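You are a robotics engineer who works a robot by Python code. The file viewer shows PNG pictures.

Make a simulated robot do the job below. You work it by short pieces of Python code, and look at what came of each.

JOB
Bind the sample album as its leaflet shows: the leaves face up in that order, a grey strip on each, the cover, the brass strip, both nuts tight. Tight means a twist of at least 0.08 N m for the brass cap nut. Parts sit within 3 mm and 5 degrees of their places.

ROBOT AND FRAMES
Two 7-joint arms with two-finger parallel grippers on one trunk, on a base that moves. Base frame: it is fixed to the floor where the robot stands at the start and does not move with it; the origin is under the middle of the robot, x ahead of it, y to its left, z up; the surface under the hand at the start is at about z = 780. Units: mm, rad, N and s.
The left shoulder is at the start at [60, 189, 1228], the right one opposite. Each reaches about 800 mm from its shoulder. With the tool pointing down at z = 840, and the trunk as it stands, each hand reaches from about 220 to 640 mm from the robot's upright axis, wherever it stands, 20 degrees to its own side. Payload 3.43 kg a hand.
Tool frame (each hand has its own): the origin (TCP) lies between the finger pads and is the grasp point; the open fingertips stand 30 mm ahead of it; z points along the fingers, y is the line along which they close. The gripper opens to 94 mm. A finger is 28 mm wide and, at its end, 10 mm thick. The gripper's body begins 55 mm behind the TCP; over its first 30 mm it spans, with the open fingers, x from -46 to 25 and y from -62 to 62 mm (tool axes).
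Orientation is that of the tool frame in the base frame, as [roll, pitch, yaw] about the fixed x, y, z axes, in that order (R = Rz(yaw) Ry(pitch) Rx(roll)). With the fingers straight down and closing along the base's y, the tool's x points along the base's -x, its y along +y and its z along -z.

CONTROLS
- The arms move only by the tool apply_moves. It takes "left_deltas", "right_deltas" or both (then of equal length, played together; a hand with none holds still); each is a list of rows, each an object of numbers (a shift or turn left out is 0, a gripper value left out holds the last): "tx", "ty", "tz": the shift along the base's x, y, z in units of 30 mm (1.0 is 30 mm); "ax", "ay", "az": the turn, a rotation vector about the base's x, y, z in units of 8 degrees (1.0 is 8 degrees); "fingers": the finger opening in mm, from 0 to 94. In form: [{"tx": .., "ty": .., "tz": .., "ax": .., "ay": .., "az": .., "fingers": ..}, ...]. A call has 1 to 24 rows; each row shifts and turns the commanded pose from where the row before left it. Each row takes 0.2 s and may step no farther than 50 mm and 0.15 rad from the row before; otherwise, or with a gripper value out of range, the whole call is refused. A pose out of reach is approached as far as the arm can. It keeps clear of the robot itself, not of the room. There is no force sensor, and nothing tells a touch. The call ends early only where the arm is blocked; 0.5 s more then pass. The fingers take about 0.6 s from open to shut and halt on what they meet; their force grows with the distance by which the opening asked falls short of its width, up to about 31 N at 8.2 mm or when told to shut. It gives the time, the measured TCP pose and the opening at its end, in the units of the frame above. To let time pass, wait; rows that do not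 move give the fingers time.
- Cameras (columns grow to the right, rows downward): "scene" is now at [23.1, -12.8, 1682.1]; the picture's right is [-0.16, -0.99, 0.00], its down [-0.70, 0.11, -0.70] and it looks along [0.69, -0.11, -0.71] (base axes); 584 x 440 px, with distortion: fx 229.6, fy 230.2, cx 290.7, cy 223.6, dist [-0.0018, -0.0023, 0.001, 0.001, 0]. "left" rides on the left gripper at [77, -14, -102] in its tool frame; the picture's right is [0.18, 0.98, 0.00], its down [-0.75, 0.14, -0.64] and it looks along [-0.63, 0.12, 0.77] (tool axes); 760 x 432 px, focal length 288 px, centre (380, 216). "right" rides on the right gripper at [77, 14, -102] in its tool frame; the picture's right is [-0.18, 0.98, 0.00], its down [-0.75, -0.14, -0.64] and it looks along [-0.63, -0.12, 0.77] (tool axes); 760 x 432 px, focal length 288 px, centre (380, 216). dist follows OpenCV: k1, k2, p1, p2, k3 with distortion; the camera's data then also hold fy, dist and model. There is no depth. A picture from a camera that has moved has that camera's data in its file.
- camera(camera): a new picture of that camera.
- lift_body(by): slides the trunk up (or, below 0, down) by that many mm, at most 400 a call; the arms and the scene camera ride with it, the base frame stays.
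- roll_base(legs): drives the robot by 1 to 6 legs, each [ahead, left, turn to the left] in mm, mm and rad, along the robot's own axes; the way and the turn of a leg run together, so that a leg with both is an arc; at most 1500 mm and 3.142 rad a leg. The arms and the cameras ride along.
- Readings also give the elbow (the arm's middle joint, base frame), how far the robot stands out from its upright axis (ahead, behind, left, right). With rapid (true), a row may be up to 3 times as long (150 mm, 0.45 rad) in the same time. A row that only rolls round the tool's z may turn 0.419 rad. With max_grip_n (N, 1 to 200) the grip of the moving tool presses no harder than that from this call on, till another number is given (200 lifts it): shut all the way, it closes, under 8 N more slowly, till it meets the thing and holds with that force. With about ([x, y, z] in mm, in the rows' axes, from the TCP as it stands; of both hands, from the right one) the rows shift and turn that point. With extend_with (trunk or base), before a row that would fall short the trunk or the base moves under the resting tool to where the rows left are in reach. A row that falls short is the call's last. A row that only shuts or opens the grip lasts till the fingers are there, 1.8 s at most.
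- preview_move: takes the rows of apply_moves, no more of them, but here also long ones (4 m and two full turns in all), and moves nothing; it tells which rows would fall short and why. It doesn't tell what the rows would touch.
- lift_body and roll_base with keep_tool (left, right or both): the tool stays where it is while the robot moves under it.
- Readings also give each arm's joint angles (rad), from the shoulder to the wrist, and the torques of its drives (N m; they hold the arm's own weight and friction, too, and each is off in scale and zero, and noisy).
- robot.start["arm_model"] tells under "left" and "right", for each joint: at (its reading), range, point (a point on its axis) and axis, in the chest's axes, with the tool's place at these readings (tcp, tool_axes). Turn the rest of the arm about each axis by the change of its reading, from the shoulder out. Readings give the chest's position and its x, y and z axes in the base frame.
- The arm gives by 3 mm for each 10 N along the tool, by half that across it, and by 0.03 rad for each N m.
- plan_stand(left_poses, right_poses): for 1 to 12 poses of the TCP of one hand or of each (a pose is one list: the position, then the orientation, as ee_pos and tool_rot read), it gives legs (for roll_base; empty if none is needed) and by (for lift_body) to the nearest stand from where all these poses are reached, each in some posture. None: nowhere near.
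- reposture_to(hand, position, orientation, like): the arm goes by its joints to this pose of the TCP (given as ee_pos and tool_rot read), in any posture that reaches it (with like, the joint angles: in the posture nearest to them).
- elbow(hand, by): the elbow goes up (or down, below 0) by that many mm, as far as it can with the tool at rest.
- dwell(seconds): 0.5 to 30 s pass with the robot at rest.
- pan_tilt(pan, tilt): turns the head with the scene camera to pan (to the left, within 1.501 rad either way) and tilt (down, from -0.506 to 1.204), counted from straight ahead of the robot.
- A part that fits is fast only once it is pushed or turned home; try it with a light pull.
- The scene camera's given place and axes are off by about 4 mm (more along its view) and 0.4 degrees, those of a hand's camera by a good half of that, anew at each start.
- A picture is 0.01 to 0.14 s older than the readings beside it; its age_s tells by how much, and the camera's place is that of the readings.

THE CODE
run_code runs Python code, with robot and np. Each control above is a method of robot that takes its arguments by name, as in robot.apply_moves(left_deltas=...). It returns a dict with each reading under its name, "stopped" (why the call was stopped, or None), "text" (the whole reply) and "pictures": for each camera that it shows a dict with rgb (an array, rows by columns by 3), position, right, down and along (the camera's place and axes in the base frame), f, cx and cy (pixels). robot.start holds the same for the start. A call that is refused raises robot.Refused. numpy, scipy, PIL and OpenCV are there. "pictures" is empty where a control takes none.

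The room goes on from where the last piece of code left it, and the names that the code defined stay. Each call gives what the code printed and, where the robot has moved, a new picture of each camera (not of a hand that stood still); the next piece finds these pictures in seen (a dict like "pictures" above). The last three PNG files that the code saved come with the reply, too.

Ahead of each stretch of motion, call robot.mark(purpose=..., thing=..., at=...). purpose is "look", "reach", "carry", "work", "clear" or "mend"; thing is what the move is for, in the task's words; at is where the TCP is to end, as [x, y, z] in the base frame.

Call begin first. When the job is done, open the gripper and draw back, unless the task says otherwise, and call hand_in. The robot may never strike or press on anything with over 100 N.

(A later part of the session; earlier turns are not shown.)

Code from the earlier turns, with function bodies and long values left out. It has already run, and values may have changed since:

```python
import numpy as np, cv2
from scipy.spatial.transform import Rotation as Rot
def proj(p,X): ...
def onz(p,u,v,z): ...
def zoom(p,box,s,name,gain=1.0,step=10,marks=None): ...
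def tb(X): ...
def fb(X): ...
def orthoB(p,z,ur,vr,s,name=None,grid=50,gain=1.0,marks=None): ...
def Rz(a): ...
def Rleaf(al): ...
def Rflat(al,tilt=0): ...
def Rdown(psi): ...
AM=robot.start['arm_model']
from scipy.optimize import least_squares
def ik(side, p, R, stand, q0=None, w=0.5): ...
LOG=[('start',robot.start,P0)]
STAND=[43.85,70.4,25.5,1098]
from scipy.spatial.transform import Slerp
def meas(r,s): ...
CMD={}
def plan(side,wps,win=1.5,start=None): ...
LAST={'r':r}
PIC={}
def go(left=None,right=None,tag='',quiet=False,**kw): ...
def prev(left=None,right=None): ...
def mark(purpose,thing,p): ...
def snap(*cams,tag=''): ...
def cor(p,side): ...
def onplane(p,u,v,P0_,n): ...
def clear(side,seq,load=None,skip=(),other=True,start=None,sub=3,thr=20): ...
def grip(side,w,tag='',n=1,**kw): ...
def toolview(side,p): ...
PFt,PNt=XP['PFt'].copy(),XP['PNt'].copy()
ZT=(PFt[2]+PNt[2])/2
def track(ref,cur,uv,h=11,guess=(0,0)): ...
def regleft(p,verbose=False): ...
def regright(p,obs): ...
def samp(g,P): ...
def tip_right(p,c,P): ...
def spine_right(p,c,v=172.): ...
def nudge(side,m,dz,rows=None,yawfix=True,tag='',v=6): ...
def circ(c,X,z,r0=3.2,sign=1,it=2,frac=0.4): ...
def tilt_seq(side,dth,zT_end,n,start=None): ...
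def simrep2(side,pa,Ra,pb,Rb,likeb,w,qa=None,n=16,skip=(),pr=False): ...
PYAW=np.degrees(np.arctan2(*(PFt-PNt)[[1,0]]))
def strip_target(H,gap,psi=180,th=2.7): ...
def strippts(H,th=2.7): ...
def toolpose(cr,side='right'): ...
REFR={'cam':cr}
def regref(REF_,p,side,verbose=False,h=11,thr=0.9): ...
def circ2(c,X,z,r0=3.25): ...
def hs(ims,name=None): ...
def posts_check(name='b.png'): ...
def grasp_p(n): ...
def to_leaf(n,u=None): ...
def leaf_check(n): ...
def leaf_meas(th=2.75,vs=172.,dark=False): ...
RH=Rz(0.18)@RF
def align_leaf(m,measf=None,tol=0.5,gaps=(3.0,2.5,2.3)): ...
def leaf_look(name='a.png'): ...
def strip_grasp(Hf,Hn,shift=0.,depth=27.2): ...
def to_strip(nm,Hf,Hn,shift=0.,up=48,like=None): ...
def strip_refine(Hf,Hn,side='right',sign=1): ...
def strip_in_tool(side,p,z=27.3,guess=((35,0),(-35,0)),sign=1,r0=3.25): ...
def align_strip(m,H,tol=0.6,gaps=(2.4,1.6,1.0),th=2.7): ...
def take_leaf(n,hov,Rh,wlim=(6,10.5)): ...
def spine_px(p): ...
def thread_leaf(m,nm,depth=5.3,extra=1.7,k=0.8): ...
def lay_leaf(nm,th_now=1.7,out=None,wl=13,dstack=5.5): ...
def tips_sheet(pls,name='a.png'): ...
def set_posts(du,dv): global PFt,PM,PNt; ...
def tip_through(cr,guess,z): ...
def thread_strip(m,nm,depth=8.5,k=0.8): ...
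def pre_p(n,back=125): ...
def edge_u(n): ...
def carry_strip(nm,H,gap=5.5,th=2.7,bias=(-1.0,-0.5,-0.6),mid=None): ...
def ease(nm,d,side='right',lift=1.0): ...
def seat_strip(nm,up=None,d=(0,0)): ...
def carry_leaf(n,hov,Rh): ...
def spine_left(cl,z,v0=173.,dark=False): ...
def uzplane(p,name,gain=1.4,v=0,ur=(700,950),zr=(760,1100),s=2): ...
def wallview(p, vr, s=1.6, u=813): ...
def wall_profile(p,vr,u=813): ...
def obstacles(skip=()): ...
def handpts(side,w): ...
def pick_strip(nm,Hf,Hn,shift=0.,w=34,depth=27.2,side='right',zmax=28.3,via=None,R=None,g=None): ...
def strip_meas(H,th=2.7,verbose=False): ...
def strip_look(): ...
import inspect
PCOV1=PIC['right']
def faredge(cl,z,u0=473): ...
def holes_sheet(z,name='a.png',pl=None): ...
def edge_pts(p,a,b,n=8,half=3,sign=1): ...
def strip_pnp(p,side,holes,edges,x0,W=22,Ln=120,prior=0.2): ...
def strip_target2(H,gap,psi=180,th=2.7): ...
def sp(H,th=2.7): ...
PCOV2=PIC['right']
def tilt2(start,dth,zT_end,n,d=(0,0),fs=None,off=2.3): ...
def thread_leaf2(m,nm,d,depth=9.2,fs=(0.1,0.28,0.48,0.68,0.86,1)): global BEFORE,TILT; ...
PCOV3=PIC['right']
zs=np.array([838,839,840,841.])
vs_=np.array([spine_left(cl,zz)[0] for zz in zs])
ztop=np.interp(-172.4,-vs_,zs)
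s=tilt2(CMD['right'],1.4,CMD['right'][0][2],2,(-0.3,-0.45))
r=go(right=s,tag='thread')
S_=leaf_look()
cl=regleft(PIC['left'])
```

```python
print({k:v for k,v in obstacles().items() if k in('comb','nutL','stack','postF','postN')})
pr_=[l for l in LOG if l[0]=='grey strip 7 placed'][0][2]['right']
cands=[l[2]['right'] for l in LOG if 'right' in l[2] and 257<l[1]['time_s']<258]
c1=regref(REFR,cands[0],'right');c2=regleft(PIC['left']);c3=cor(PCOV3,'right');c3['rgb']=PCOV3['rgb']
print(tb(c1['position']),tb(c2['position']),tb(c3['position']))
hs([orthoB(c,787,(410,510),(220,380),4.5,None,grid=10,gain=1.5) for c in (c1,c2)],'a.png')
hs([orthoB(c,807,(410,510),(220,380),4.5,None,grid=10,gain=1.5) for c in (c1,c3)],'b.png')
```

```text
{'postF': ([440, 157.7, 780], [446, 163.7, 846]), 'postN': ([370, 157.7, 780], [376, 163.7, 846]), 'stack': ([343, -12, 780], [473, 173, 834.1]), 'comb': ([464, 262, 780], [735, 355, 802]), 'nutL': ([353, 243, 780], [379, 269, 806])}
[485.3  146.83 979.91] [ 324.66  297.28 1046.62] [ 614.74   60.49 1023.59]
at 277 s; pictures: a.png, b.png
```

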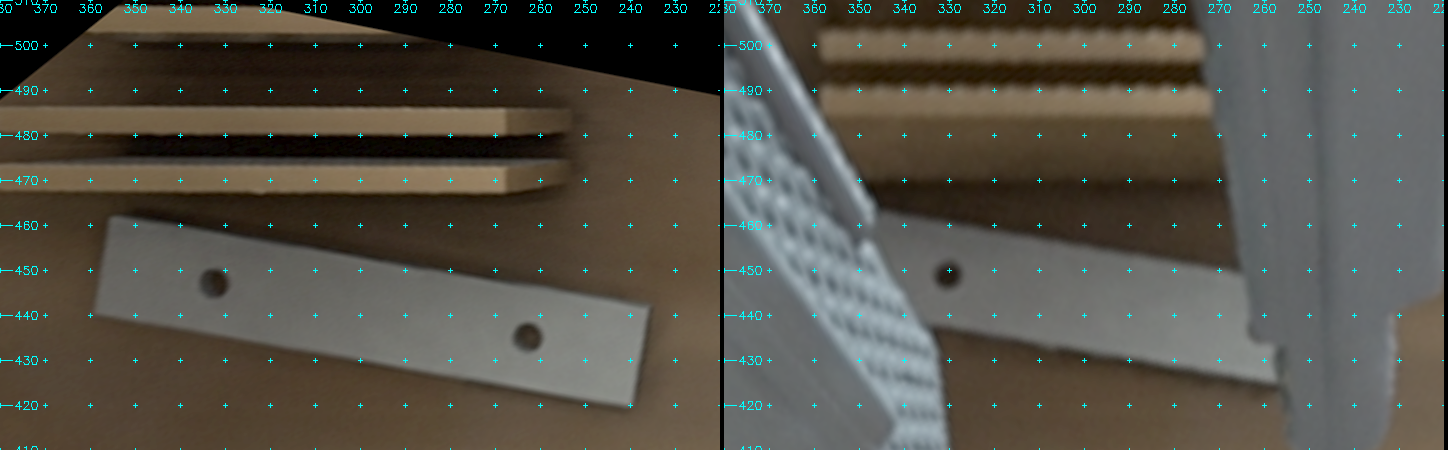

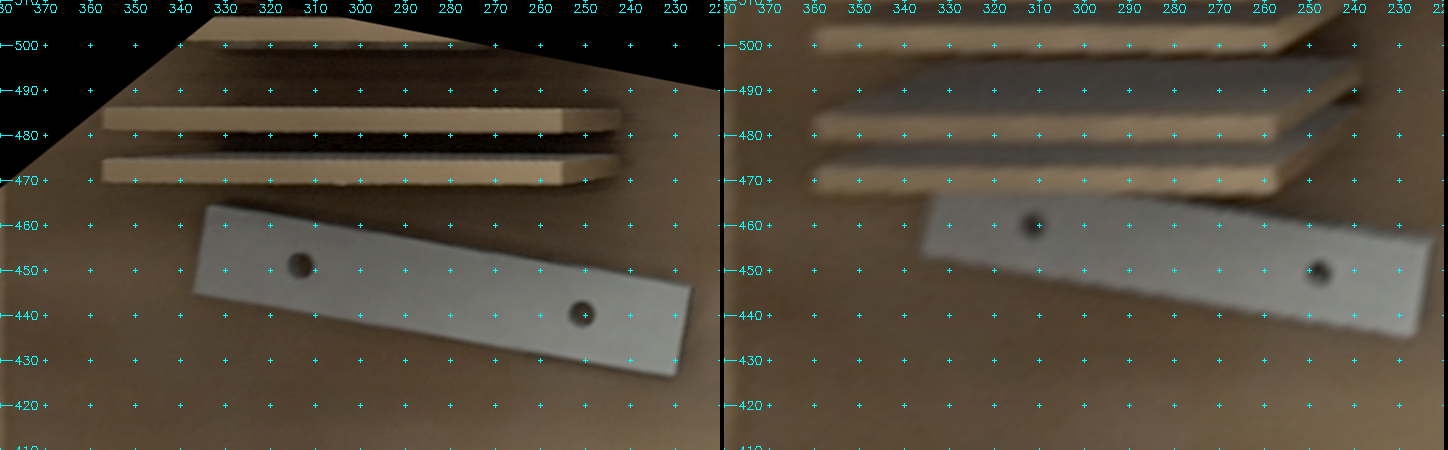

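```python
_ob2=obstacles
def obstacles(skip=()):
    O=_ob2(skip)
    if 'comb' in O: O['comb']=([469,252,780],[735,355,809])
    return O
RW0=snap('right')['right']      # the right camera's view of the bare posts
Hf=np.array([447.7,330,789.6]);Hn=np.array([435.9,261,789.6])
g,RHs=strip_grasp(Hf,Hn,-13,27.2);print(g,RHs,LAST['r']['left_joint angles'])
ph=g+[-1,0,30]
s=plan('left',[(g+[-6,0,55],Slerp([0,1],Rot.from_matrix([CMD['left'][1],RHs]))(0.85).as_matrix(),31,30,0.145),(ph,RHs,29,14,0.145)])
o=clear('left',s,thr=40);t=prev(left=s)
STAND[3]=LAST['r']['chest position'][2]
print(ik('left',g,RHs,STAND,np.array(LAST['r']['left_joint angles']),0.1),ik('left',[420,160,880],Rdown(0),STAND,np.array(LAST['r']['left_joint angles']),0.1),np.array(AM['left']['range']).T)
```

```text
[439.61 282.69 816.8 ] [[ 0.17  0.99  0.  ]
 [ 0.99 -0.17  0.  ]
 [ 0.    0.   -1.  ]] [-0.248, 0.709, -0.161, 1.983, 0.243, 0.806, -0.222]
clear 15 {('hand', 'board'): (31.3, 14), ('hand', 'bench'): (36.8, 14), ('hand', 'comb'): (8.5, 14), ('hand', 'nutL'): (34.6, 14)}
15 rows: every row is in reach
(array([-0.4 ,  1.01, -0.09,  1.8 ,  0.  ,  0.43, -1.78]), np.float64(0.00019653233275175746)) (array([-0.7 ,  0.85, -0.13,  1.89,  0.  ,  0.54,  0.25]), np.float64(9.37249348156195e-05)) [[-2.25 -0.31 -0.45  0.03 -2.86 -2.01 -3.  ]
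 [ 2.25  2.71  1.66  2.57  2.86  0.96  3.  ]]
at 277 s; pictures: scene
```

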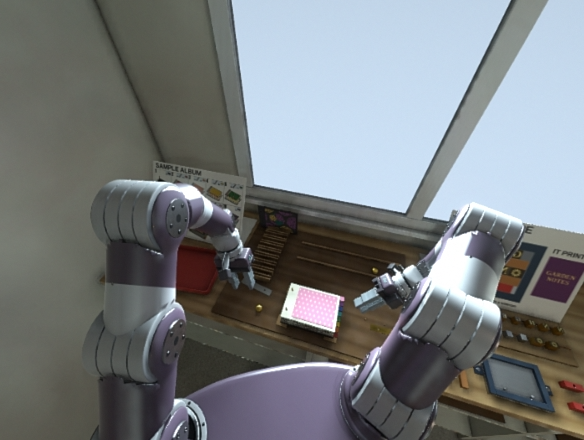

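```python
mark('reach','grey strip 8',ph);go(left=s,tag='over H')
HD=strip_refine(Hf,Hn,side='left');pl=PIC['left']
print(strip_in_tool('left',pl,z=57.2,guess=((48,0),(-22,0))))
c=cor(pl,'left');orthoB(c,809,(410,510),(220,380),5,'a.png',grid=10,gain=1.4)
```

```text
over H left rows 15 at [436.84 282.26 848.5 ] err [-1.77 -0.43  1.7 ] rot err deg [-0.12 -0.01  0.04] w 28.9 q [-0.403, 0.89, -0.049, 1.822, 0.009, 0.476, -1.791] chest z 1098.1 t 281.1
hole [446.72 331.52 789.6 ] [-0.98  1.52  0.  ] 3.27 0.02 48
hole [434.76 262.24 789.6 ] [-1.14  1.24  0.  ] 3.3 0.05 48
spacing 70.30167186092606
(array([[ 49.92,   2.16,  57.27],
       [-20.08,   2.27,  57.27]]), [(3.25, 0.01, 48), (3.28, 0.03, 48)])
at 281 s; pictures: scene, left, b.png, a.png
```

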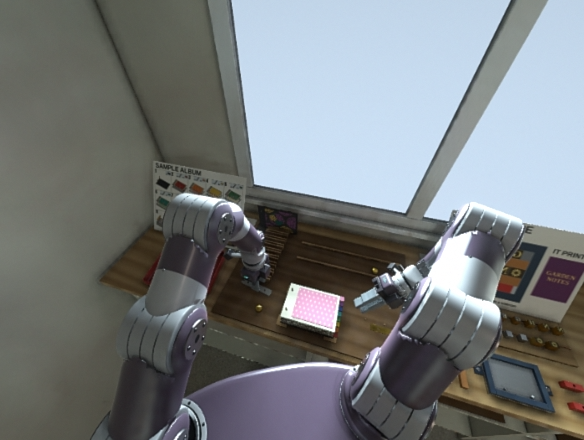

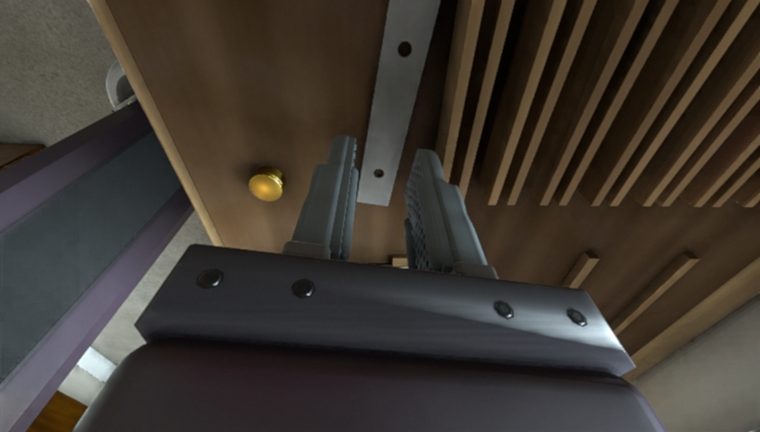

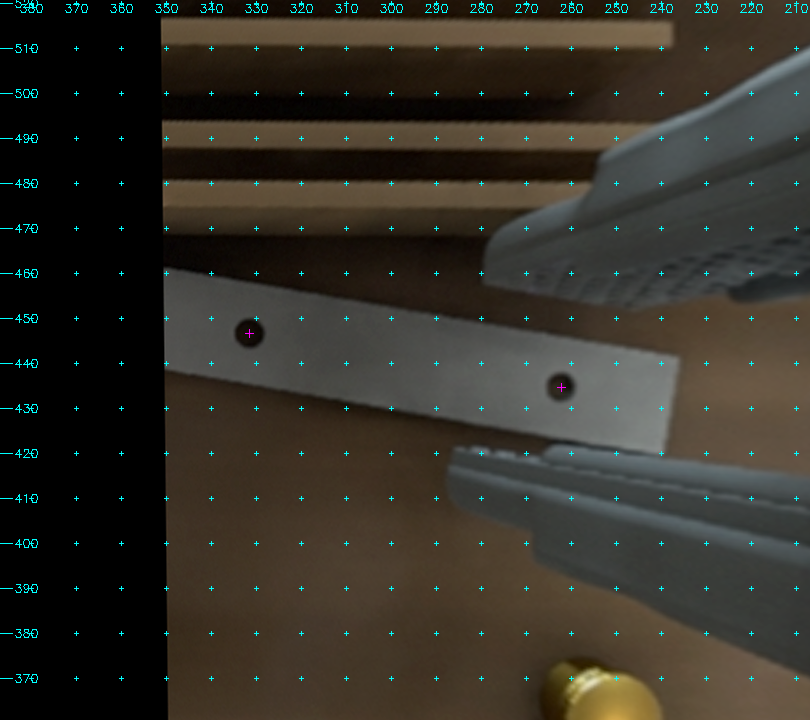

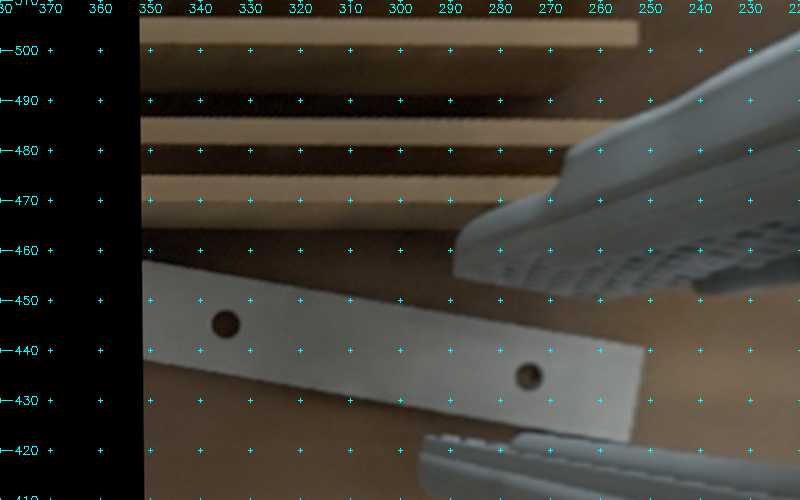

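```python
gH=np.array([439.5,283.0,817.0])
s=plan('left',[(gH+[0,0,22],RHs,29,8),(gH+[0,0,9],RHs,29,12),(gH,RHs,29,6)],win=1.2);o=clear('left',s,thr=10)
mark('reach','grey strip 8',gH);r=go(left=s,tag='down');print(r['left_joint torques'],LOG[-1][1]['left_joint torques'])
gs=((49,0),(-21,0))
pl=snap('left')['left'];H,info=strip_in_tool('left',pl,guess=gs);print(H.ravel(),info);ims=[zoom(pl,(290,0,470,270),3,None,gain=1.5)]
if H[0,2]<28.0 and abs(H[:,1]).max()<3.0:
    r=grip('left',0,'close',max_grip_n=16);pl=snap('left')['left'];HS,info=strip_in_tool('left',pl,guess=gs);print(HS.ravel(),info);ims.append(zoom(pl,(290,0,470,270),3,None,gain=1.5))
hs(ims,'b.png')
```

```text
clear 5 {('hand', 'board'): (1.5, 4), ('hand', 'bench'): (7.0, 4), ('hand', 'comb'): (2.5, 4)}
down left rows 5 at [436.34 281.69 818.6 ] err [-3.16 -1.31  1.6 ] rot err deg [-0.06 -0.02  0.15] w 28.9 q [-0.401, 0.955, -0.023, 1.787, 0.007, 0.419, -1.789] chest z 1097.7 t 282.4
[-1.59, -13.39, -7.3, -1.9, 0.06, 0.01, 0.03] [-0.56, -15.01, -7.78, -2.38, -0.07, -0.02, 0.09]
[ 48.41   2.41  27.88 -21.59   2.38  27.88] [(3.3, 0.01, 48), (3.27, 0.03, 48)]
close left rows 1 at [437.2  282.21 817.7 ] err [-2.3  -0.79  0.7 ] rot err deg [0.01 0.03 0.15] w 21.0 q [-0.403, 0.956, -0.023, 1.787, 0.002, 0.421, -1.782] chest z 1097.6 t 283.6
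[ 48.99   0.28  27.23 -21.01   0.24  27.23] [(3.32, 0.03, 48), (3.3, 0.06, 48)]
at 284 s; pictures: scene, left, b.png
```

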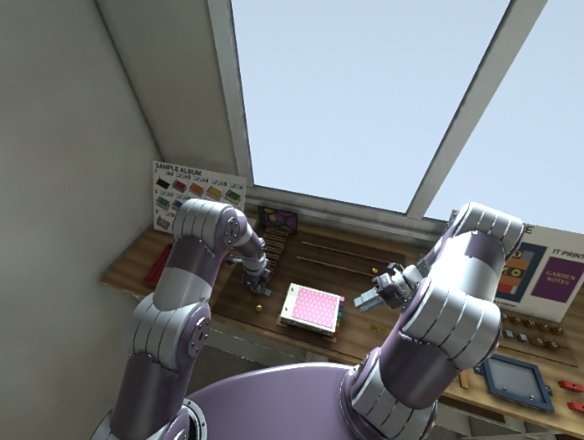

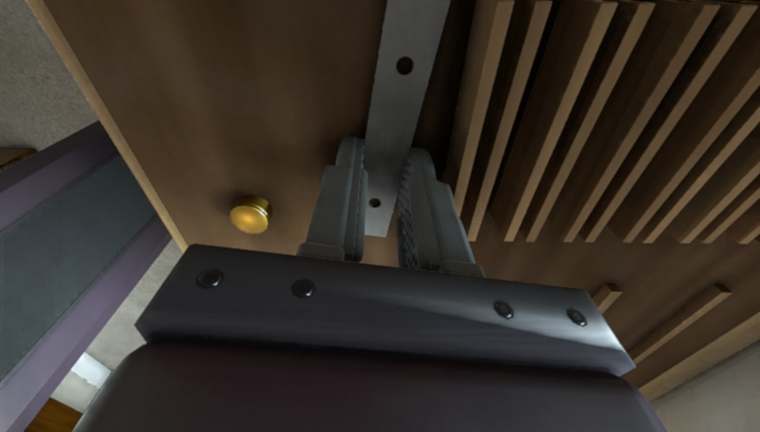

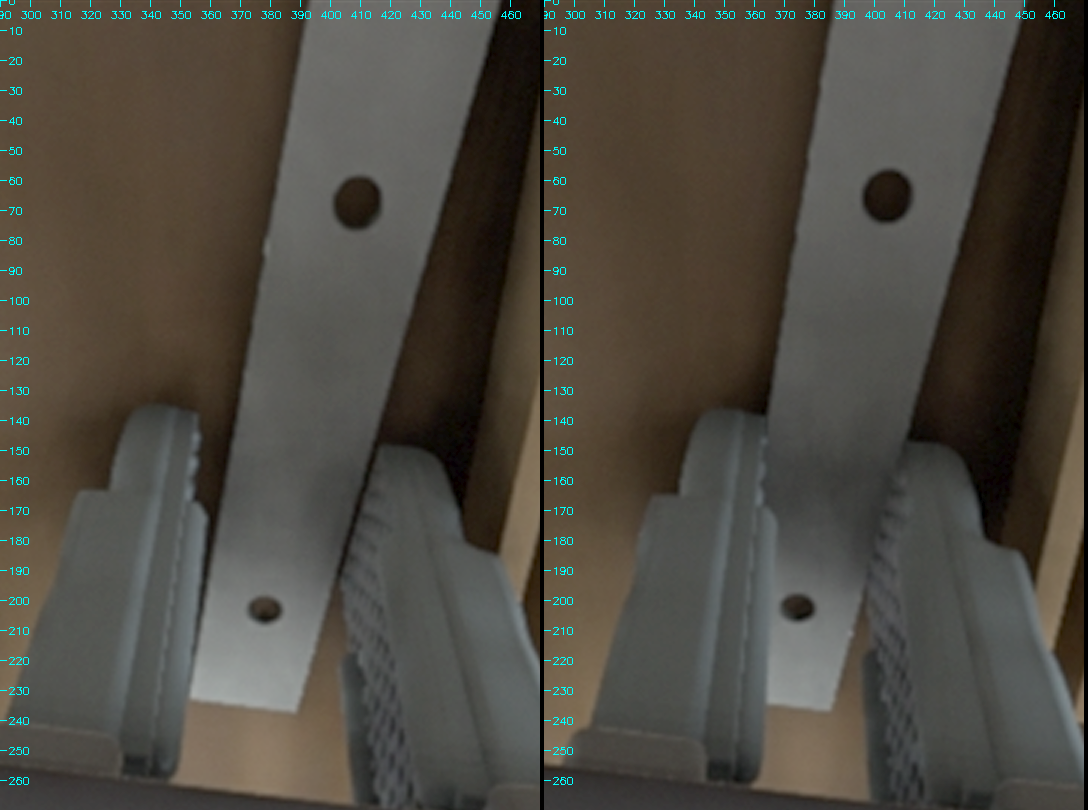

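```python
pT,RT=strip_target(HS,5.5,psi=0,th=2.7);print(pT,HS@RT.T+pT);pT=pT+[0.8,0.3,-0.6];p,R,w=CMD['left']
s=plan('left',[(p+[-3,0,30],R,0,13),([432,245,890],Rz(40)@R,0,30,0.145),(pT+[0,8,16],Rz(-4)@RT,0,30,0.145),(pT,RT,0,7)])
o=clear('left',s,strippts(HS,2.7),thr=15);t=prev(left=s);assert 'every row' in t and all(v[0]>2.5 for k,v in o.items() if v[1]>2)
mark('carry','grey strip 8',pT);go(left=s,tag='strip hover')
S_=snap('left','right');pl=S_['left'];cl=cor(pl,'left');tl=toolview('left',pl)
a=proj(tl,HS[0]);b=proj(tl,HS[1])
hs([zoom(pl,(a[0]-15,a[1]-15,a[0]+15,a[1]+15),12,None,step=0,marks=[a,proj(cl,fb(PNt))]),zoom(pl,(b[0]-15,b[1]-15,b[0]+15,b[1]+15),12,None,step=0,marks=[b]),zoom(S_['right'],(160,0,290,130),2.77,None)],'a.png')
```

```text
[421.41 160.13 881.  ] [[372.42 160.62 853.77]
 [442.42 160.27 853.77]]
clear 18 {('hand', 'board'): (3.0, 0), ('hand', 'bench'): (8.5, 0), ('hand', 'postF'): (5.8, 17), ('hand', 'comb'): (14.6, 0), ('load', 'board'): (3.1, 0), ('load', 'bench'): (8.6, 0), ('load', 'postF'): (4.5, 17), ('load', 'postN'): (4.5, 17), ('load', 'comb'): (6.1, 0)}
18 rows: every row is in reach
strip hover left rows 18 at [420.91 159.1  880.6 ] err [-1.3  -1.32  0.2 ] rot err deg [0.26 0.17 0.16] w 21.0 q [-0.702, 0.785, -0.012, 1.826, -0.007, 0.545, 0.262] chest z 1098.0 t 287.7
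at 288 s; pictures: scene, left, a.png
```

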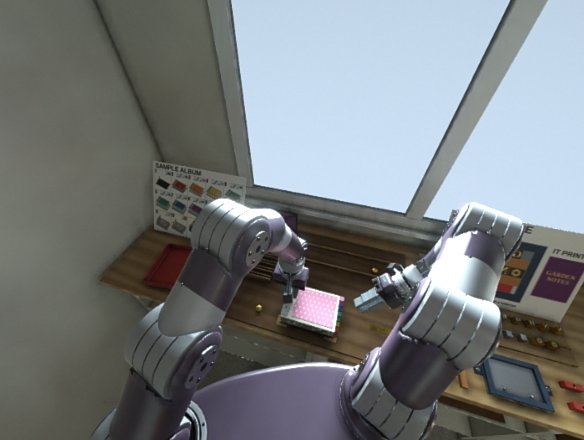

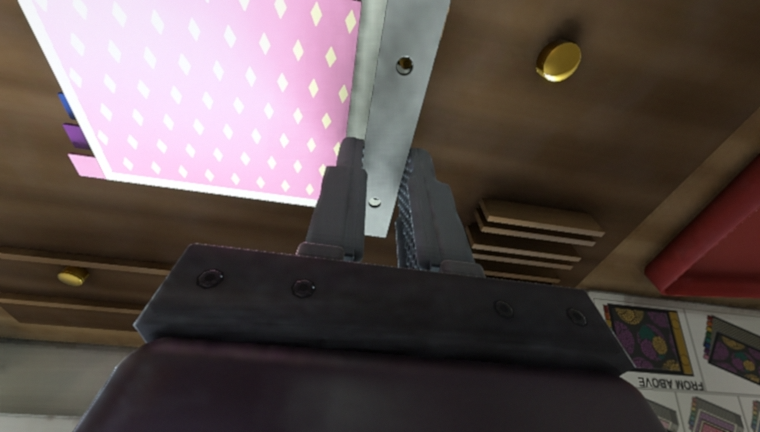

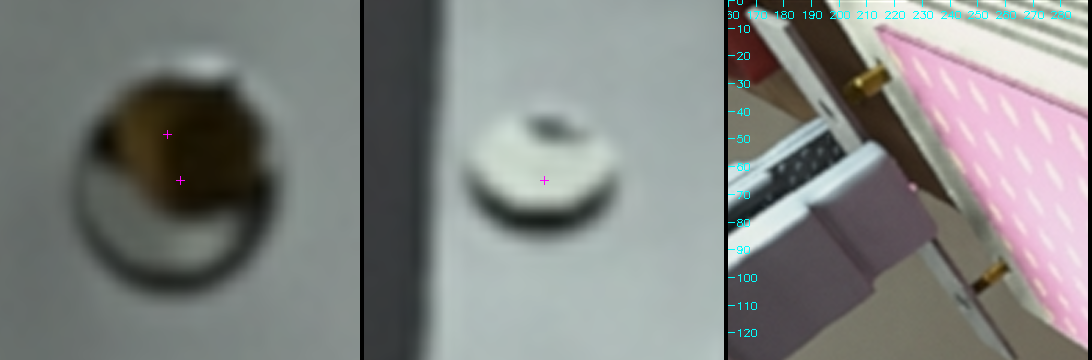

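```python
exec(inspect.getsource(tip_through).replace('def tip_through(cr,guess,z)','def tip_through_l(cr,guess,z)').replace('np.arange(95,266,7.)','np.arange(-100,40,6.)'))
def meas_left(H,th=2.7):
    S_=snap('left','right');pl=S_['left'];cl=cor(pl,'left');cl['rgb']=pl['rgb'];pt,Rt=meas(LAST['r'],'left');Hw=H@Rt.T+pt
    T,rt,et,nt=tip_through_l(cl,PNt+[0,0.8,0],ZT-0.5)
    print('tip',T-PNt,round(rt,2),round(et,2),nt,'holes',Hw.ravel(),'off near',(Hw[0]-T)[:2],'yaw',np.degrees((Hw[1,1]-Hw[0,1])/70)-PYAW,'gap by readings',Hw[:,2]-th-ZT)
    a=proj(cl,fb(Hw[0]));th_=np.linspace(0,6.28,13)
    im=zoom(pl,(a[0]-15,a[1]-15,a[0]+15,a[1]+15),16,None,step=0,gain=1.5,marks=[a]+[proj(cl,fb(T+[2.3*np.cos(t),2.3*np.sin(t),0])) for t in th_])
    cr=cor(S_['right'],'right');mk=[proj(cr,fb(P)) for P in (PNt,PFt,Hw[0],Hw[1])]
    hs([im,zoom(S_['right'],(180,15,230,55),12,None,marks=mk),zoom(S_['right'],(225,80,275,120),12,None,marks=mk)],'a.png')
    return Hw,T,cl
Hw,T,cl=meas_left(HS)
# yaw check from the pink sample's edge, now and from the watch pose
cw=regleft([l for l in LOG if l[0]=='pink leaf placed'][0][2]['left'])
for c,a,b in ((cl,(360,5),(347,130)),(cw,(191,20),(187,152))):
    e=edge_pts(c,a,b,n=10,half=3);X=np.array([tb(onz(c,x,y,832.3)) for x,y in e]);k=np.polyfit(X[:,0]-407,X[:,1],1);print(np.degrees(k[0]),k[1],X[[0,-1]])
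```

```text
tip [ 0.26  1.21 -0.51] 2.32 0.06 24 holes [371.83 159.59 853.52 441.83 159.44 853.31] off near [-0.87 -2.25] yaw 0.161333198248777 gap by readings [5.25 5.04]
-0.4715818708983482 139.6080770905476 [[361.96 140.01 832.3 ]
 [405.28 139.79 832.3 ]]
-0.10666803543328626 139.0716749354908 [[365.47 139.17 832.3 ]
 [443.79 138.91 832.3 ]]
at 288 s; pictures: a.png
```

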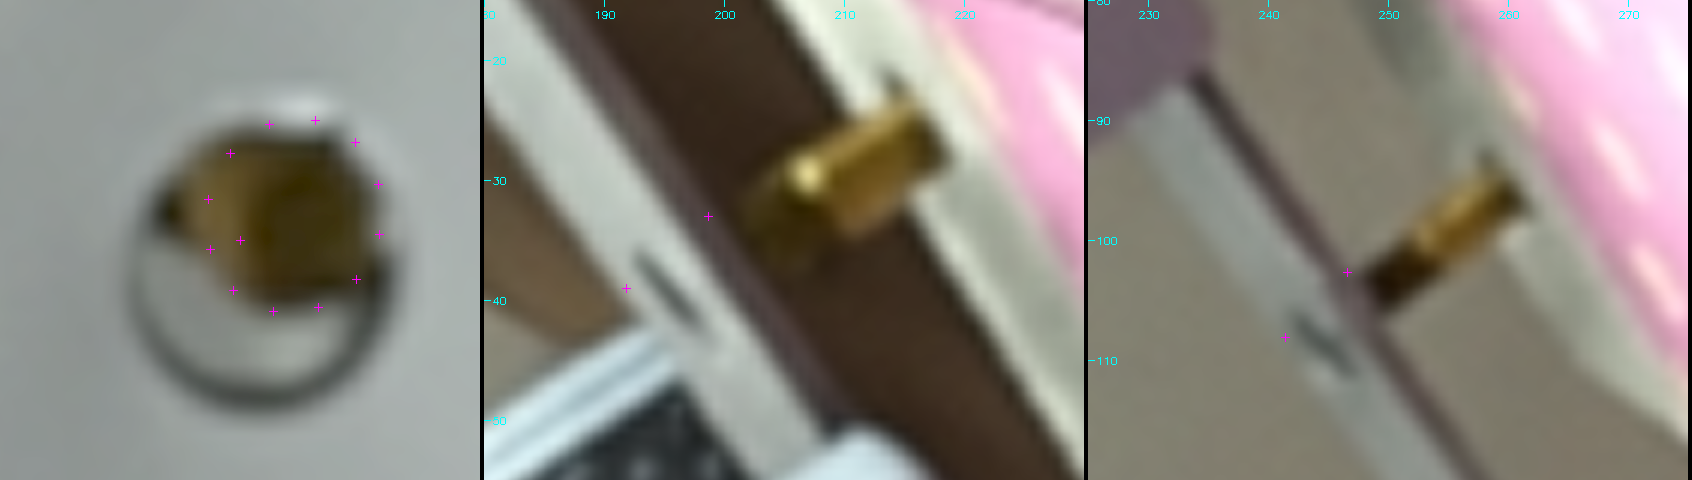

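```python
def meas_left(H,th=2.7,ztop=None):
    S_=snap('left','right');pl=S_['left'];cl=cor(pl,'left');cl['rgb']=pl['rgb'];pt,Rt=meas(LAST['r'],'left');zt=ztop or (H@Rt.T+pt)[:,2].mean();tl=toolview('left',pl)
    Hw=np.array([tb(onz(cl,*proj(tl,h),zt)) for h in H])
    T,rt,et,nt=tip_through_l(cl,PNt+[0,0.8,0],ZT-0.5)
    print('tip',T-PNt,round(rt,2),round(et,2),nt,'holes',Hw.ravel(),'off near',(Hw[0]-T)[:2],'yaw',np.degrees((Hw[1,1]-Hw[0,1])/70)-PYAW,'gap',zt-th-ZT)
    a=proj(cl,fb(Hw[0]));th_=np.linspace(0,6.28,13)
    im=zoom(pl,(a[0]-15,a[1]-15,a[0]+15,a[1]+15),16,None,step=0,gain=1.5,marks=[a]+[proj(cl,fb(T+[2.3*np.cos(t),2.3*np.sin(t),0])) for t in th_])
    cr=cor(S_['right'],'right');mk=[proj(cr,fb(P)) for P in (PNt,PFt,Hw[0]-np.r_[(T-PNt)[:2],0],Hw[1]-np.r_[(T-PNt)[:2],0])];print(np.round(mk,1))
    hs([im,zoom(S_['right'],(180,15,230,55),12,None,marks=mk),zoom(S_['right'],(225,80,275,120),12,None,marks=mk)],'a.png')
    return Hw,T,cl
Hw,T,cl=meas_left(HS)
```

```text
tip [ 0.26  1.21 -0.51] 2.33 0.05 24 holes [372.21 160.42 853.42 441.42 160.21 853.42] off near [-0.49 -1.41] yaw 0.11157995433538168 gap 5.146331705559987
[[246.5 102.6]
 [198.6  33. ]
 [241.6 108.1]
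 [192.6  40. ]]
at 288 s; pictures: a.png
```

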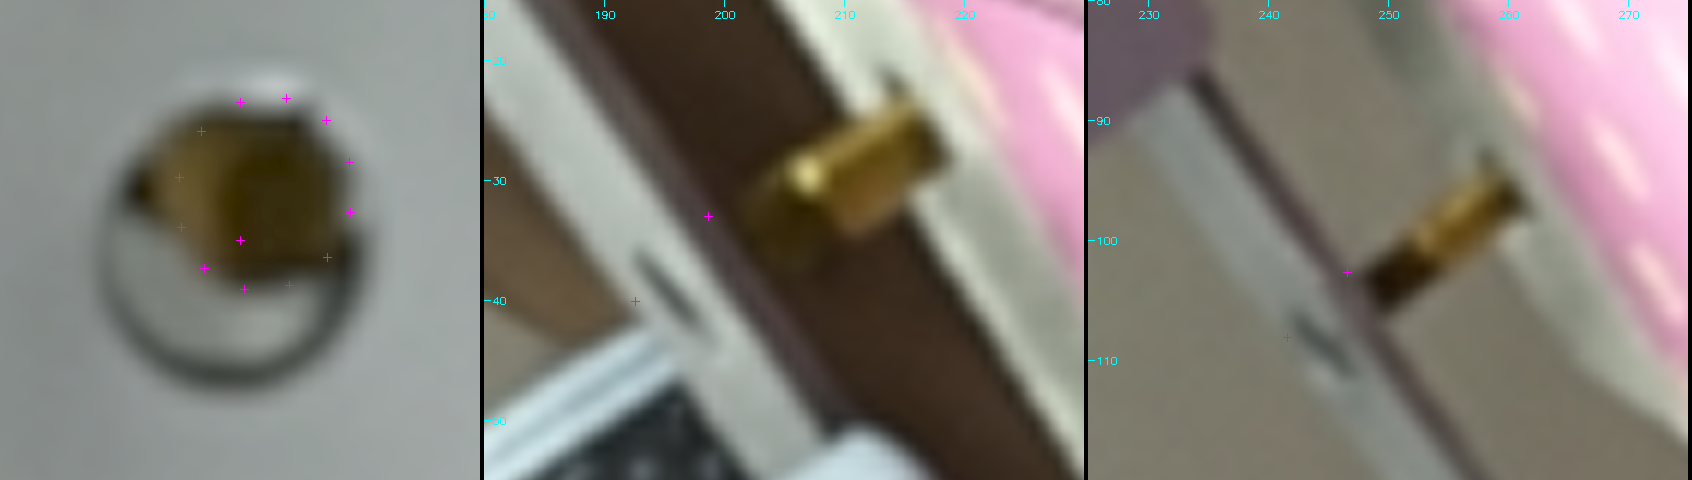

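```python
p,R,w=CMD['left'];p2=p+[0.2,0.9,-2.8];mark('carry','grey strip 8',p2)
go(left=plan('left',[(p2,R,w,2.5)],win=1.0));Hw,T,cl=meas_left(HS)
e=edge_pts(cl,(360,5),(347,130),n=10,half=4);X=np.array([tb(onz(cl,x,y,832.3)) for x,y in e]);k=np.polyfit(X[:,0]-407,X[:,1],1);print(np.degrees(k[0]),k[1])
```

```text
left rows 3 at [421.28 159.95 878.3 ] err [-1.13 -1.38  0.7 ] rot err deg [0.26 0.17 0.16] w 21.0 q [-0.7, 0.791, -0.01, 1.824, -0.007, 0.538, 0.26] chest z 1098.0 t 288.5
tip [ 0.01  1.03 -0.51] 2.33 0.03 24 holes [372.63 161.35 851.12 441.01 161.14 851.12] off near [ 0.18 -0.31] yaw 0.11203488228307246 gap 2.8463317055598054
[[246.6 102.6]
 [198.6  33. ]
 [242.4 105.8]
 [194.4  38.4]]
-0.20973404898592077 139.98405611916866
at 289 s; pictures: scene, a.png
```

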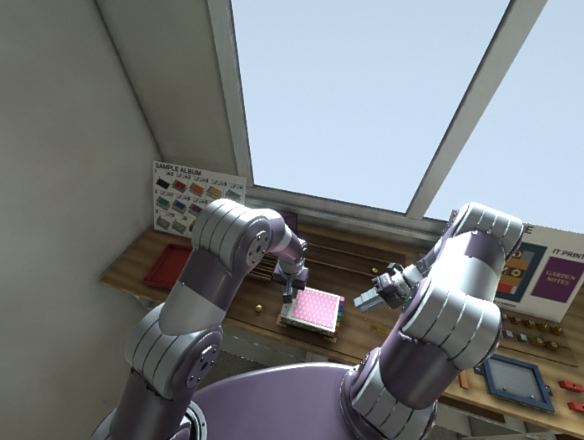

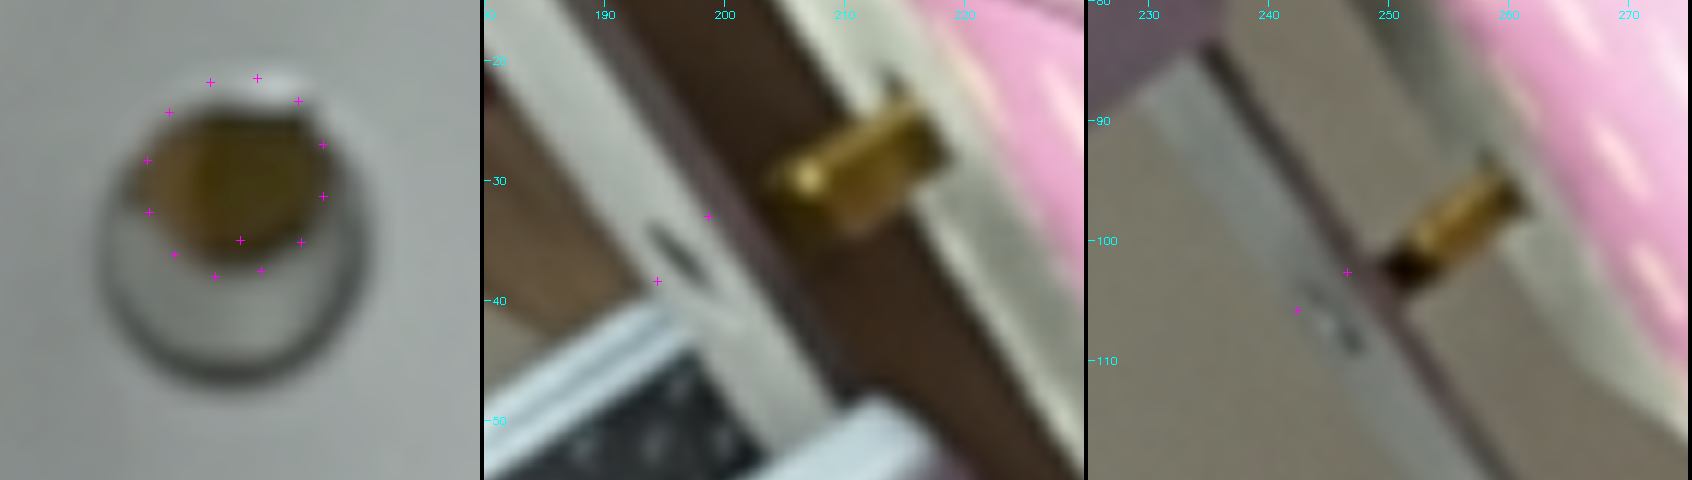

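```python
pr=PIC['right'];cr=cor(RW0,'right')
ims=[]
for P,box in ((PFt,(185,15,230,50)),(PNt,(230,85,275,120))):
    sh=np.array([3.4,0.2]) if P is PFt else np.array([2.4,0.2])
    mk=[proj(cr,fb(P+[0,0,dz]))+sh for dz in (-14.2,-6.2,0,5.55)]
    ims.append(np.vstack([zoom(q,box,13,None,gain=1.5,marks=mk)[:450,:580] for q in (RW0,pr)]))
hs(ims,'a.png')
print(proj(cr,fb(PFt+[1,0,0]))-proj(cr,fb(PFt)),proj(cr,fb(PFt+[0,1,0]))-proj(cr,fb(PFt)),proj(cr,fb(PFt+[0,0,1]))-proj(cr,fb(PFt)))
print(tb(cor(PIC['left'],'left')['position']),toolpose(cor(PIC['left'],'left'),'left')[0],meas(LAST['r'],'left')[0])
```

```text
[-0.86 -1.25] [-0.56 -0.28] [-1.    0.65]
[348.03 145.93 975.37] [422.24 161.2  875.57] [421.28 159.95 878.3 ]
at 289 s; pictures: a.png
```

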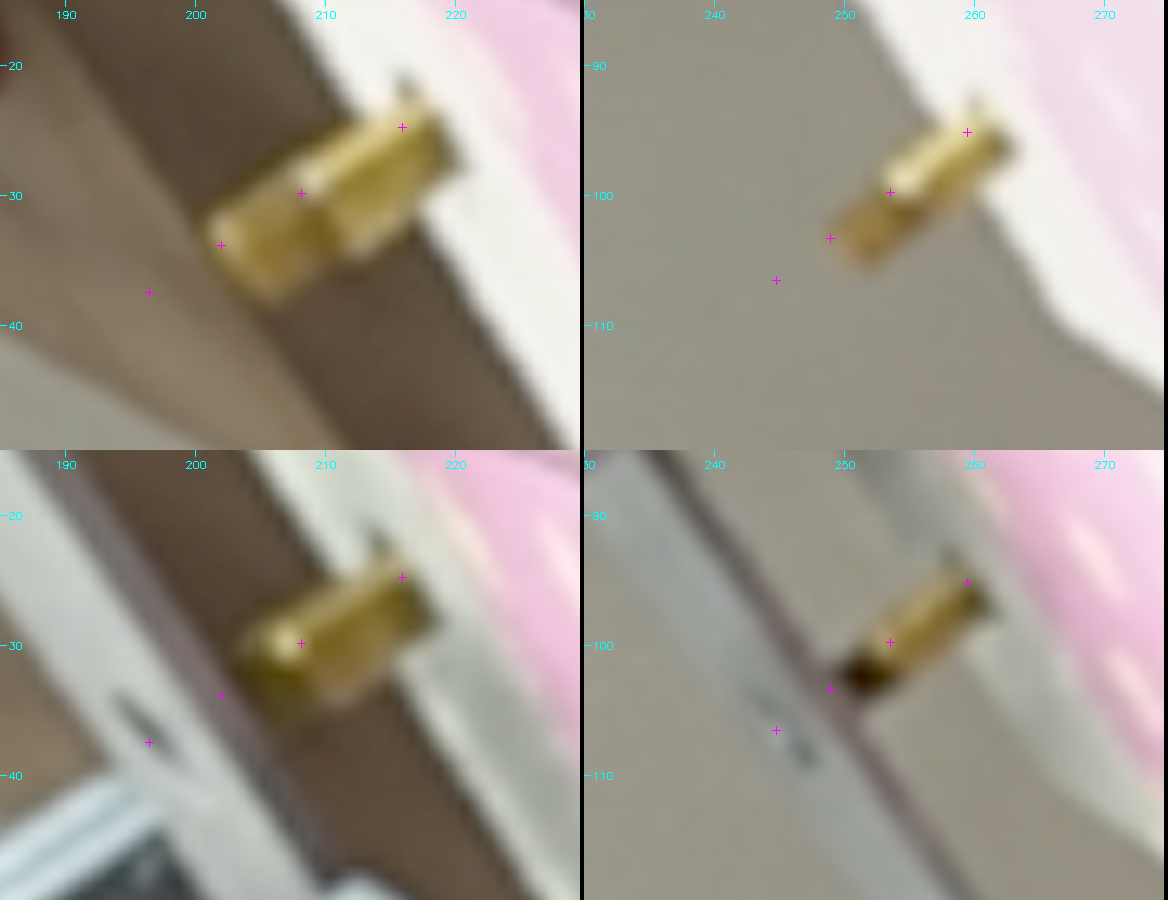

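```python
r0=LAST['r'];p,R,w=CMD['left'];d=np.array([-0.35,0.1,0]);tot=10.2
mark('work','grey strip 8 (thread onto the posts)',p+d-[0,0,tot])
r=go(left=[(p+d*min(1,f*4)-[0,0,tot*f],R,w) for f in (0.12,0.3,0.55,0.8,1)],tag='thread')
print(np.array(r['left_joint torques'])-r0['left_joint torques'])
S_=snap('left','right');hs([zoom(S_['left'],(350,20,450,240),3.2,None),zoom(S_['right'],(180,0,290,130),5.4,None)],'a.png')
print(toolpose(cor(PIC['left'],'left'),'left')[0])
```

```text
thread left rows 5 at [421.29 158.29 867.7 ] err [-0.77 -3.13  0.3 ] rot err deg [0.26 0.17 0.1 ] w 21.0 q [-0.702, 0.813, 0.0, 1.812, -0.009, 0.518, 0.262] chest z 1098.0 t 289.9
[-0.54  0.77 -0.23 -0.57  0.1   0.13  0.04]
[421.66 160.22 865.99]
at 290 s; pictures: scene, left, a.png
```

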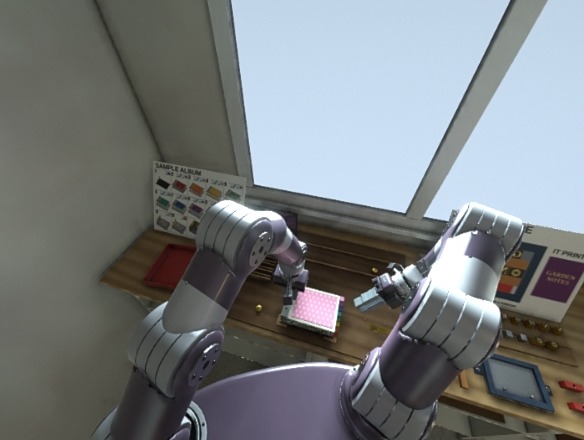

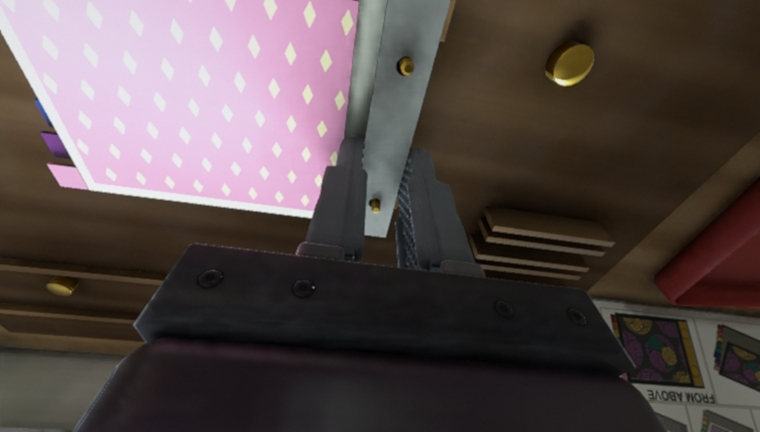

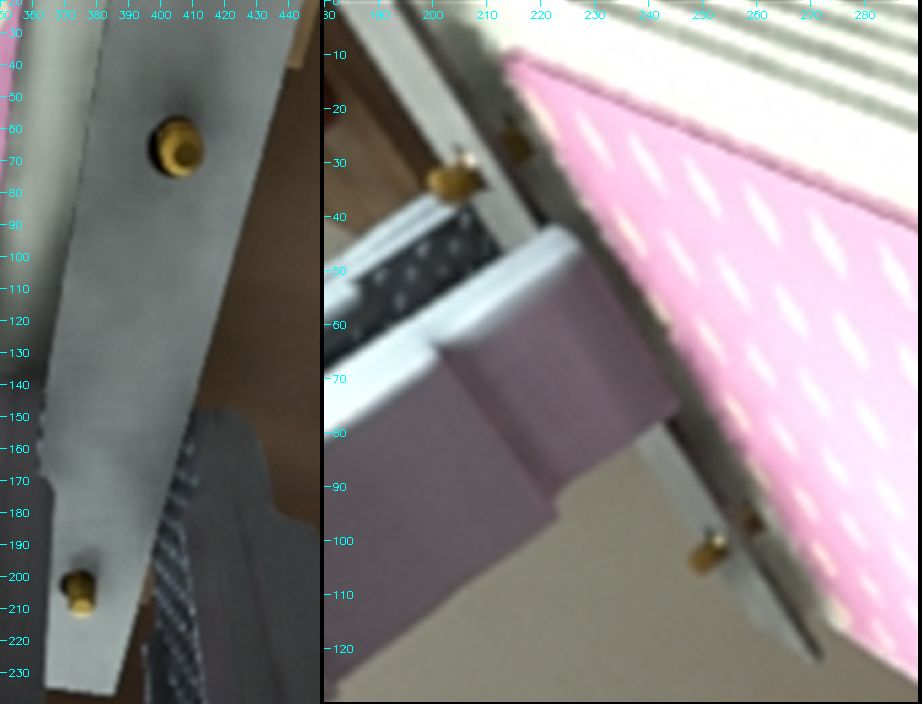

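```python
ims=[]
for p_ in (PCOV1,PCOV3,PCOV2):
    c=cor(p_,'right');print(tb(c['position']))
    mk=np.array([proj(c,fb([722.8,v,z])) for v in (219.5,392.5) for z in (787,912)]);print(mk.round(1))
    x0=int(mk[:,0].min()-20);ims.append(zoom(p_,(x0,0,x0+190,200),3.2,None,gain=2.0,marks=mk))
hs(ims,'a.png')
zoom(snap('scene')['scene'],(250,195,310,245),12,'b.png',gain=1.8)
```

```text
[ 649.42   59.3  1023.6 ]
[[489.  180.7]
 [520.3  53.3]
 [453.6  70.3]
 [459.4 -59.9]]
[ 614.74   60.49 1023.59]
[[526.  176.5]
 [583.7  42.8]
 [481.3  65.9]
 [499.8 -68.6]]
[ 552.38   57.67 1024.09]
[[595.4 163.2]
 [701.7  15.9]
 [532.3  54.3]
 [573.2 -88. ]]
at 290 s; pictures: a.png, b.png
```

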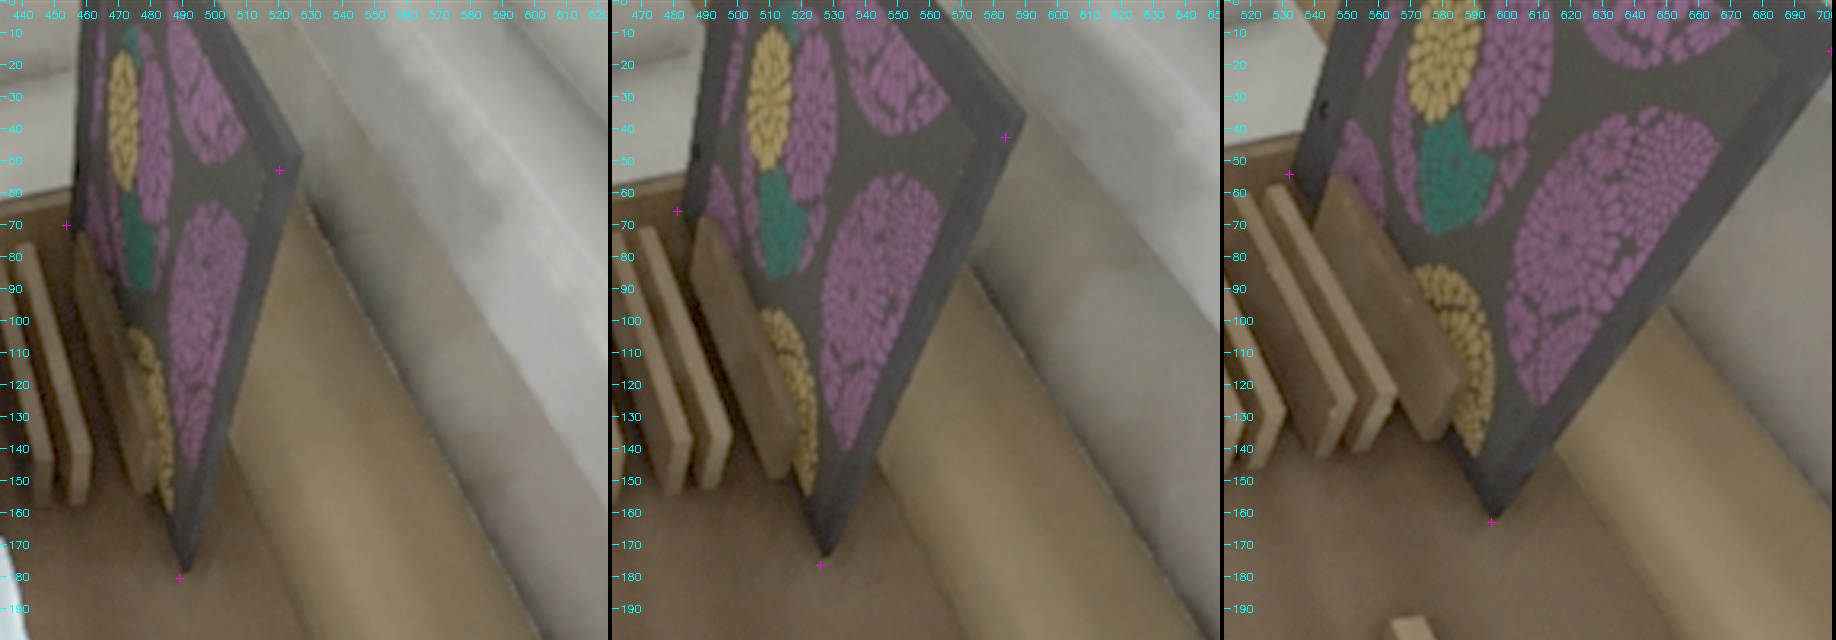

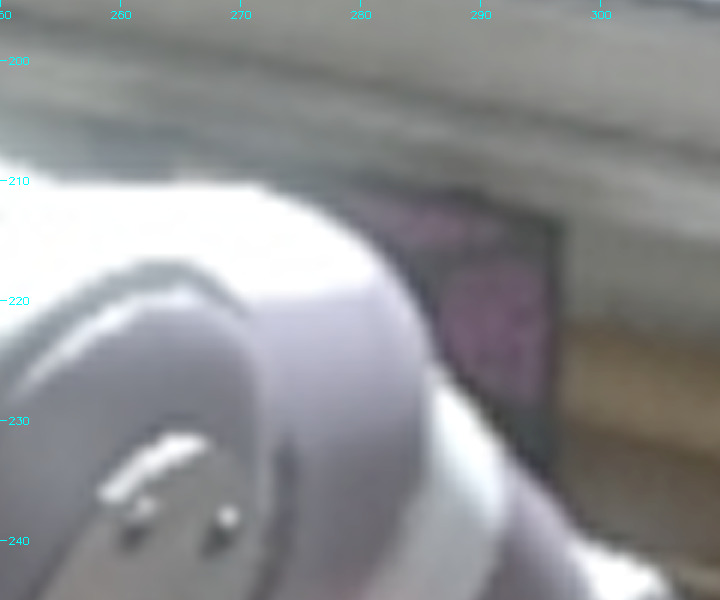

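```python
cs=[cor(p_,'right') for p_ in (PCOV1,PCOV3,PCOV2)]
def tri3(uvs,cs=cs):
    f=lambda X:np.concatenate([proj(c,fb(X))-uv for c,uv in zip(cs,uvs)]);s=least_squares(f,[720,220,850]);return s.x,np.abs(s.fun).max()
hs([zoom(PCOV1,(505,30,545,70),12,None,gain=2),zoom(PCOV3,(565,20,605,60),12,None,gain=2),zoom(PCOV2,(685,-10,725,30),12,None,gain=2)],'a.png')
print('top',tri3([(528,48.5),(590,36),(710,8)]));print('bot',tri3([(491,179),(528,174),(596.5,162)]))
print('hole',tri3([(457.5,52.5),(487,48),(542.5,34)]))
for c,uv in zip(cs,[(456,68),(483.5,64),(533,52)]): print(onplane(c,*uv,[722.3,0,0],[1,0,0]))
STAND[3]=LAST['r']['chest position'][2]
for al in (20,30,33,36):
    print(al,ik('right',[722.8,245,895],Rleaf(al),STAND,np.array([0.19,1.13,0.39,0.95,-1.6,-1.14,-2.4]),0.1))
    for tl in (3,9.5): print('   flat',tl,ik('right',[454,24,864],Rflat(al,tl),STAND,np.array([0.72,1.0,0.68,1.4,-2.2,-1.6,-1.5]),0.1))
print(np.abs(Rflat(20)-RH).max())
```

```text
top (array([726.75, 221.44, 913.69]), np.float64(1.4703420836629846))
bot (array([725.95, 222.62, 784.95]), np.float64(0.7121961756589599))
hole (array([724.54, 385.7 , 813.66]), np.float64(0.6259690408207348))
[722.3  377.87 799.77]
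[722.3  383.81 795.1 ]
[722.3  391.41 790.69]
20 (array([ 0.22,  1.44,  0.11,  0.62, -1.75, -1.19, -2.1 ]), np.float64(0.00015465584310212448))
   flat 3 (array([ 0.71,  1.  ,  0.65,  1.37, -2.19, -1.59, -1.45]), np.float64(4.7091286984092085e-06))
   flat 9.5 (array([ 0.7 ,  0.92,  0.65,  1.42, -2.2 , -1.5 , -1.4 ]), np.float64(1.076077322799708e-05))
30 (array([ 0.19,  1.36,  0.11,  0.67, -1.92, -1.1 , -1.99]), np.float64(0.0001497429944634712))
   flat 3 (array([ 0.65,  1.06,  0.58,  1.28, -2.3 , -1.67, -1.38]), np.float64(2.070308127837026e-05))
   flat 9.5 (array([ 0.64,  0.99,  0.59,  1.33, -2.31, -1.58, -1.32]), np.float64(1.639111923455038e-05))
33 (array([ 0.18,  1.34,  0.11,  0.68, -1.98, -1.08, -1.94]), np.float64(0.00015517868619271773))
   flat 3 (array([ 0.63,  1.08,  0.57,  1.25, -2.33, -1.69, -1.37]), np.float64(2.564938347017597e-05))
   flat 9.5 (array([ 0.63,  1.01,  0.58,  1.3 , -2.34, -1.61, -1.3 ]), np.float64(2.0695896079634726e-05))
36 (array([ 0.17,  1.33,  0.1 ,  0.68, -2.04, -1.06, -1.89]), np.float64(0.0001632258955127796))
   flat 3 (array([ 0.61,  1.1 ,  0.55,  1.23, -2.36, -1.72, -1.35]), np.float64(3.062488778272319e-05))
   flat 9.5 (array([ 0.61,  1.03,  0.56,  1.27, -2.37, -1.64, -1.28]), np.float64(2.5319642511873847e-05))
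0.0029504387776665975
at 290 s; pictures: a.png
```

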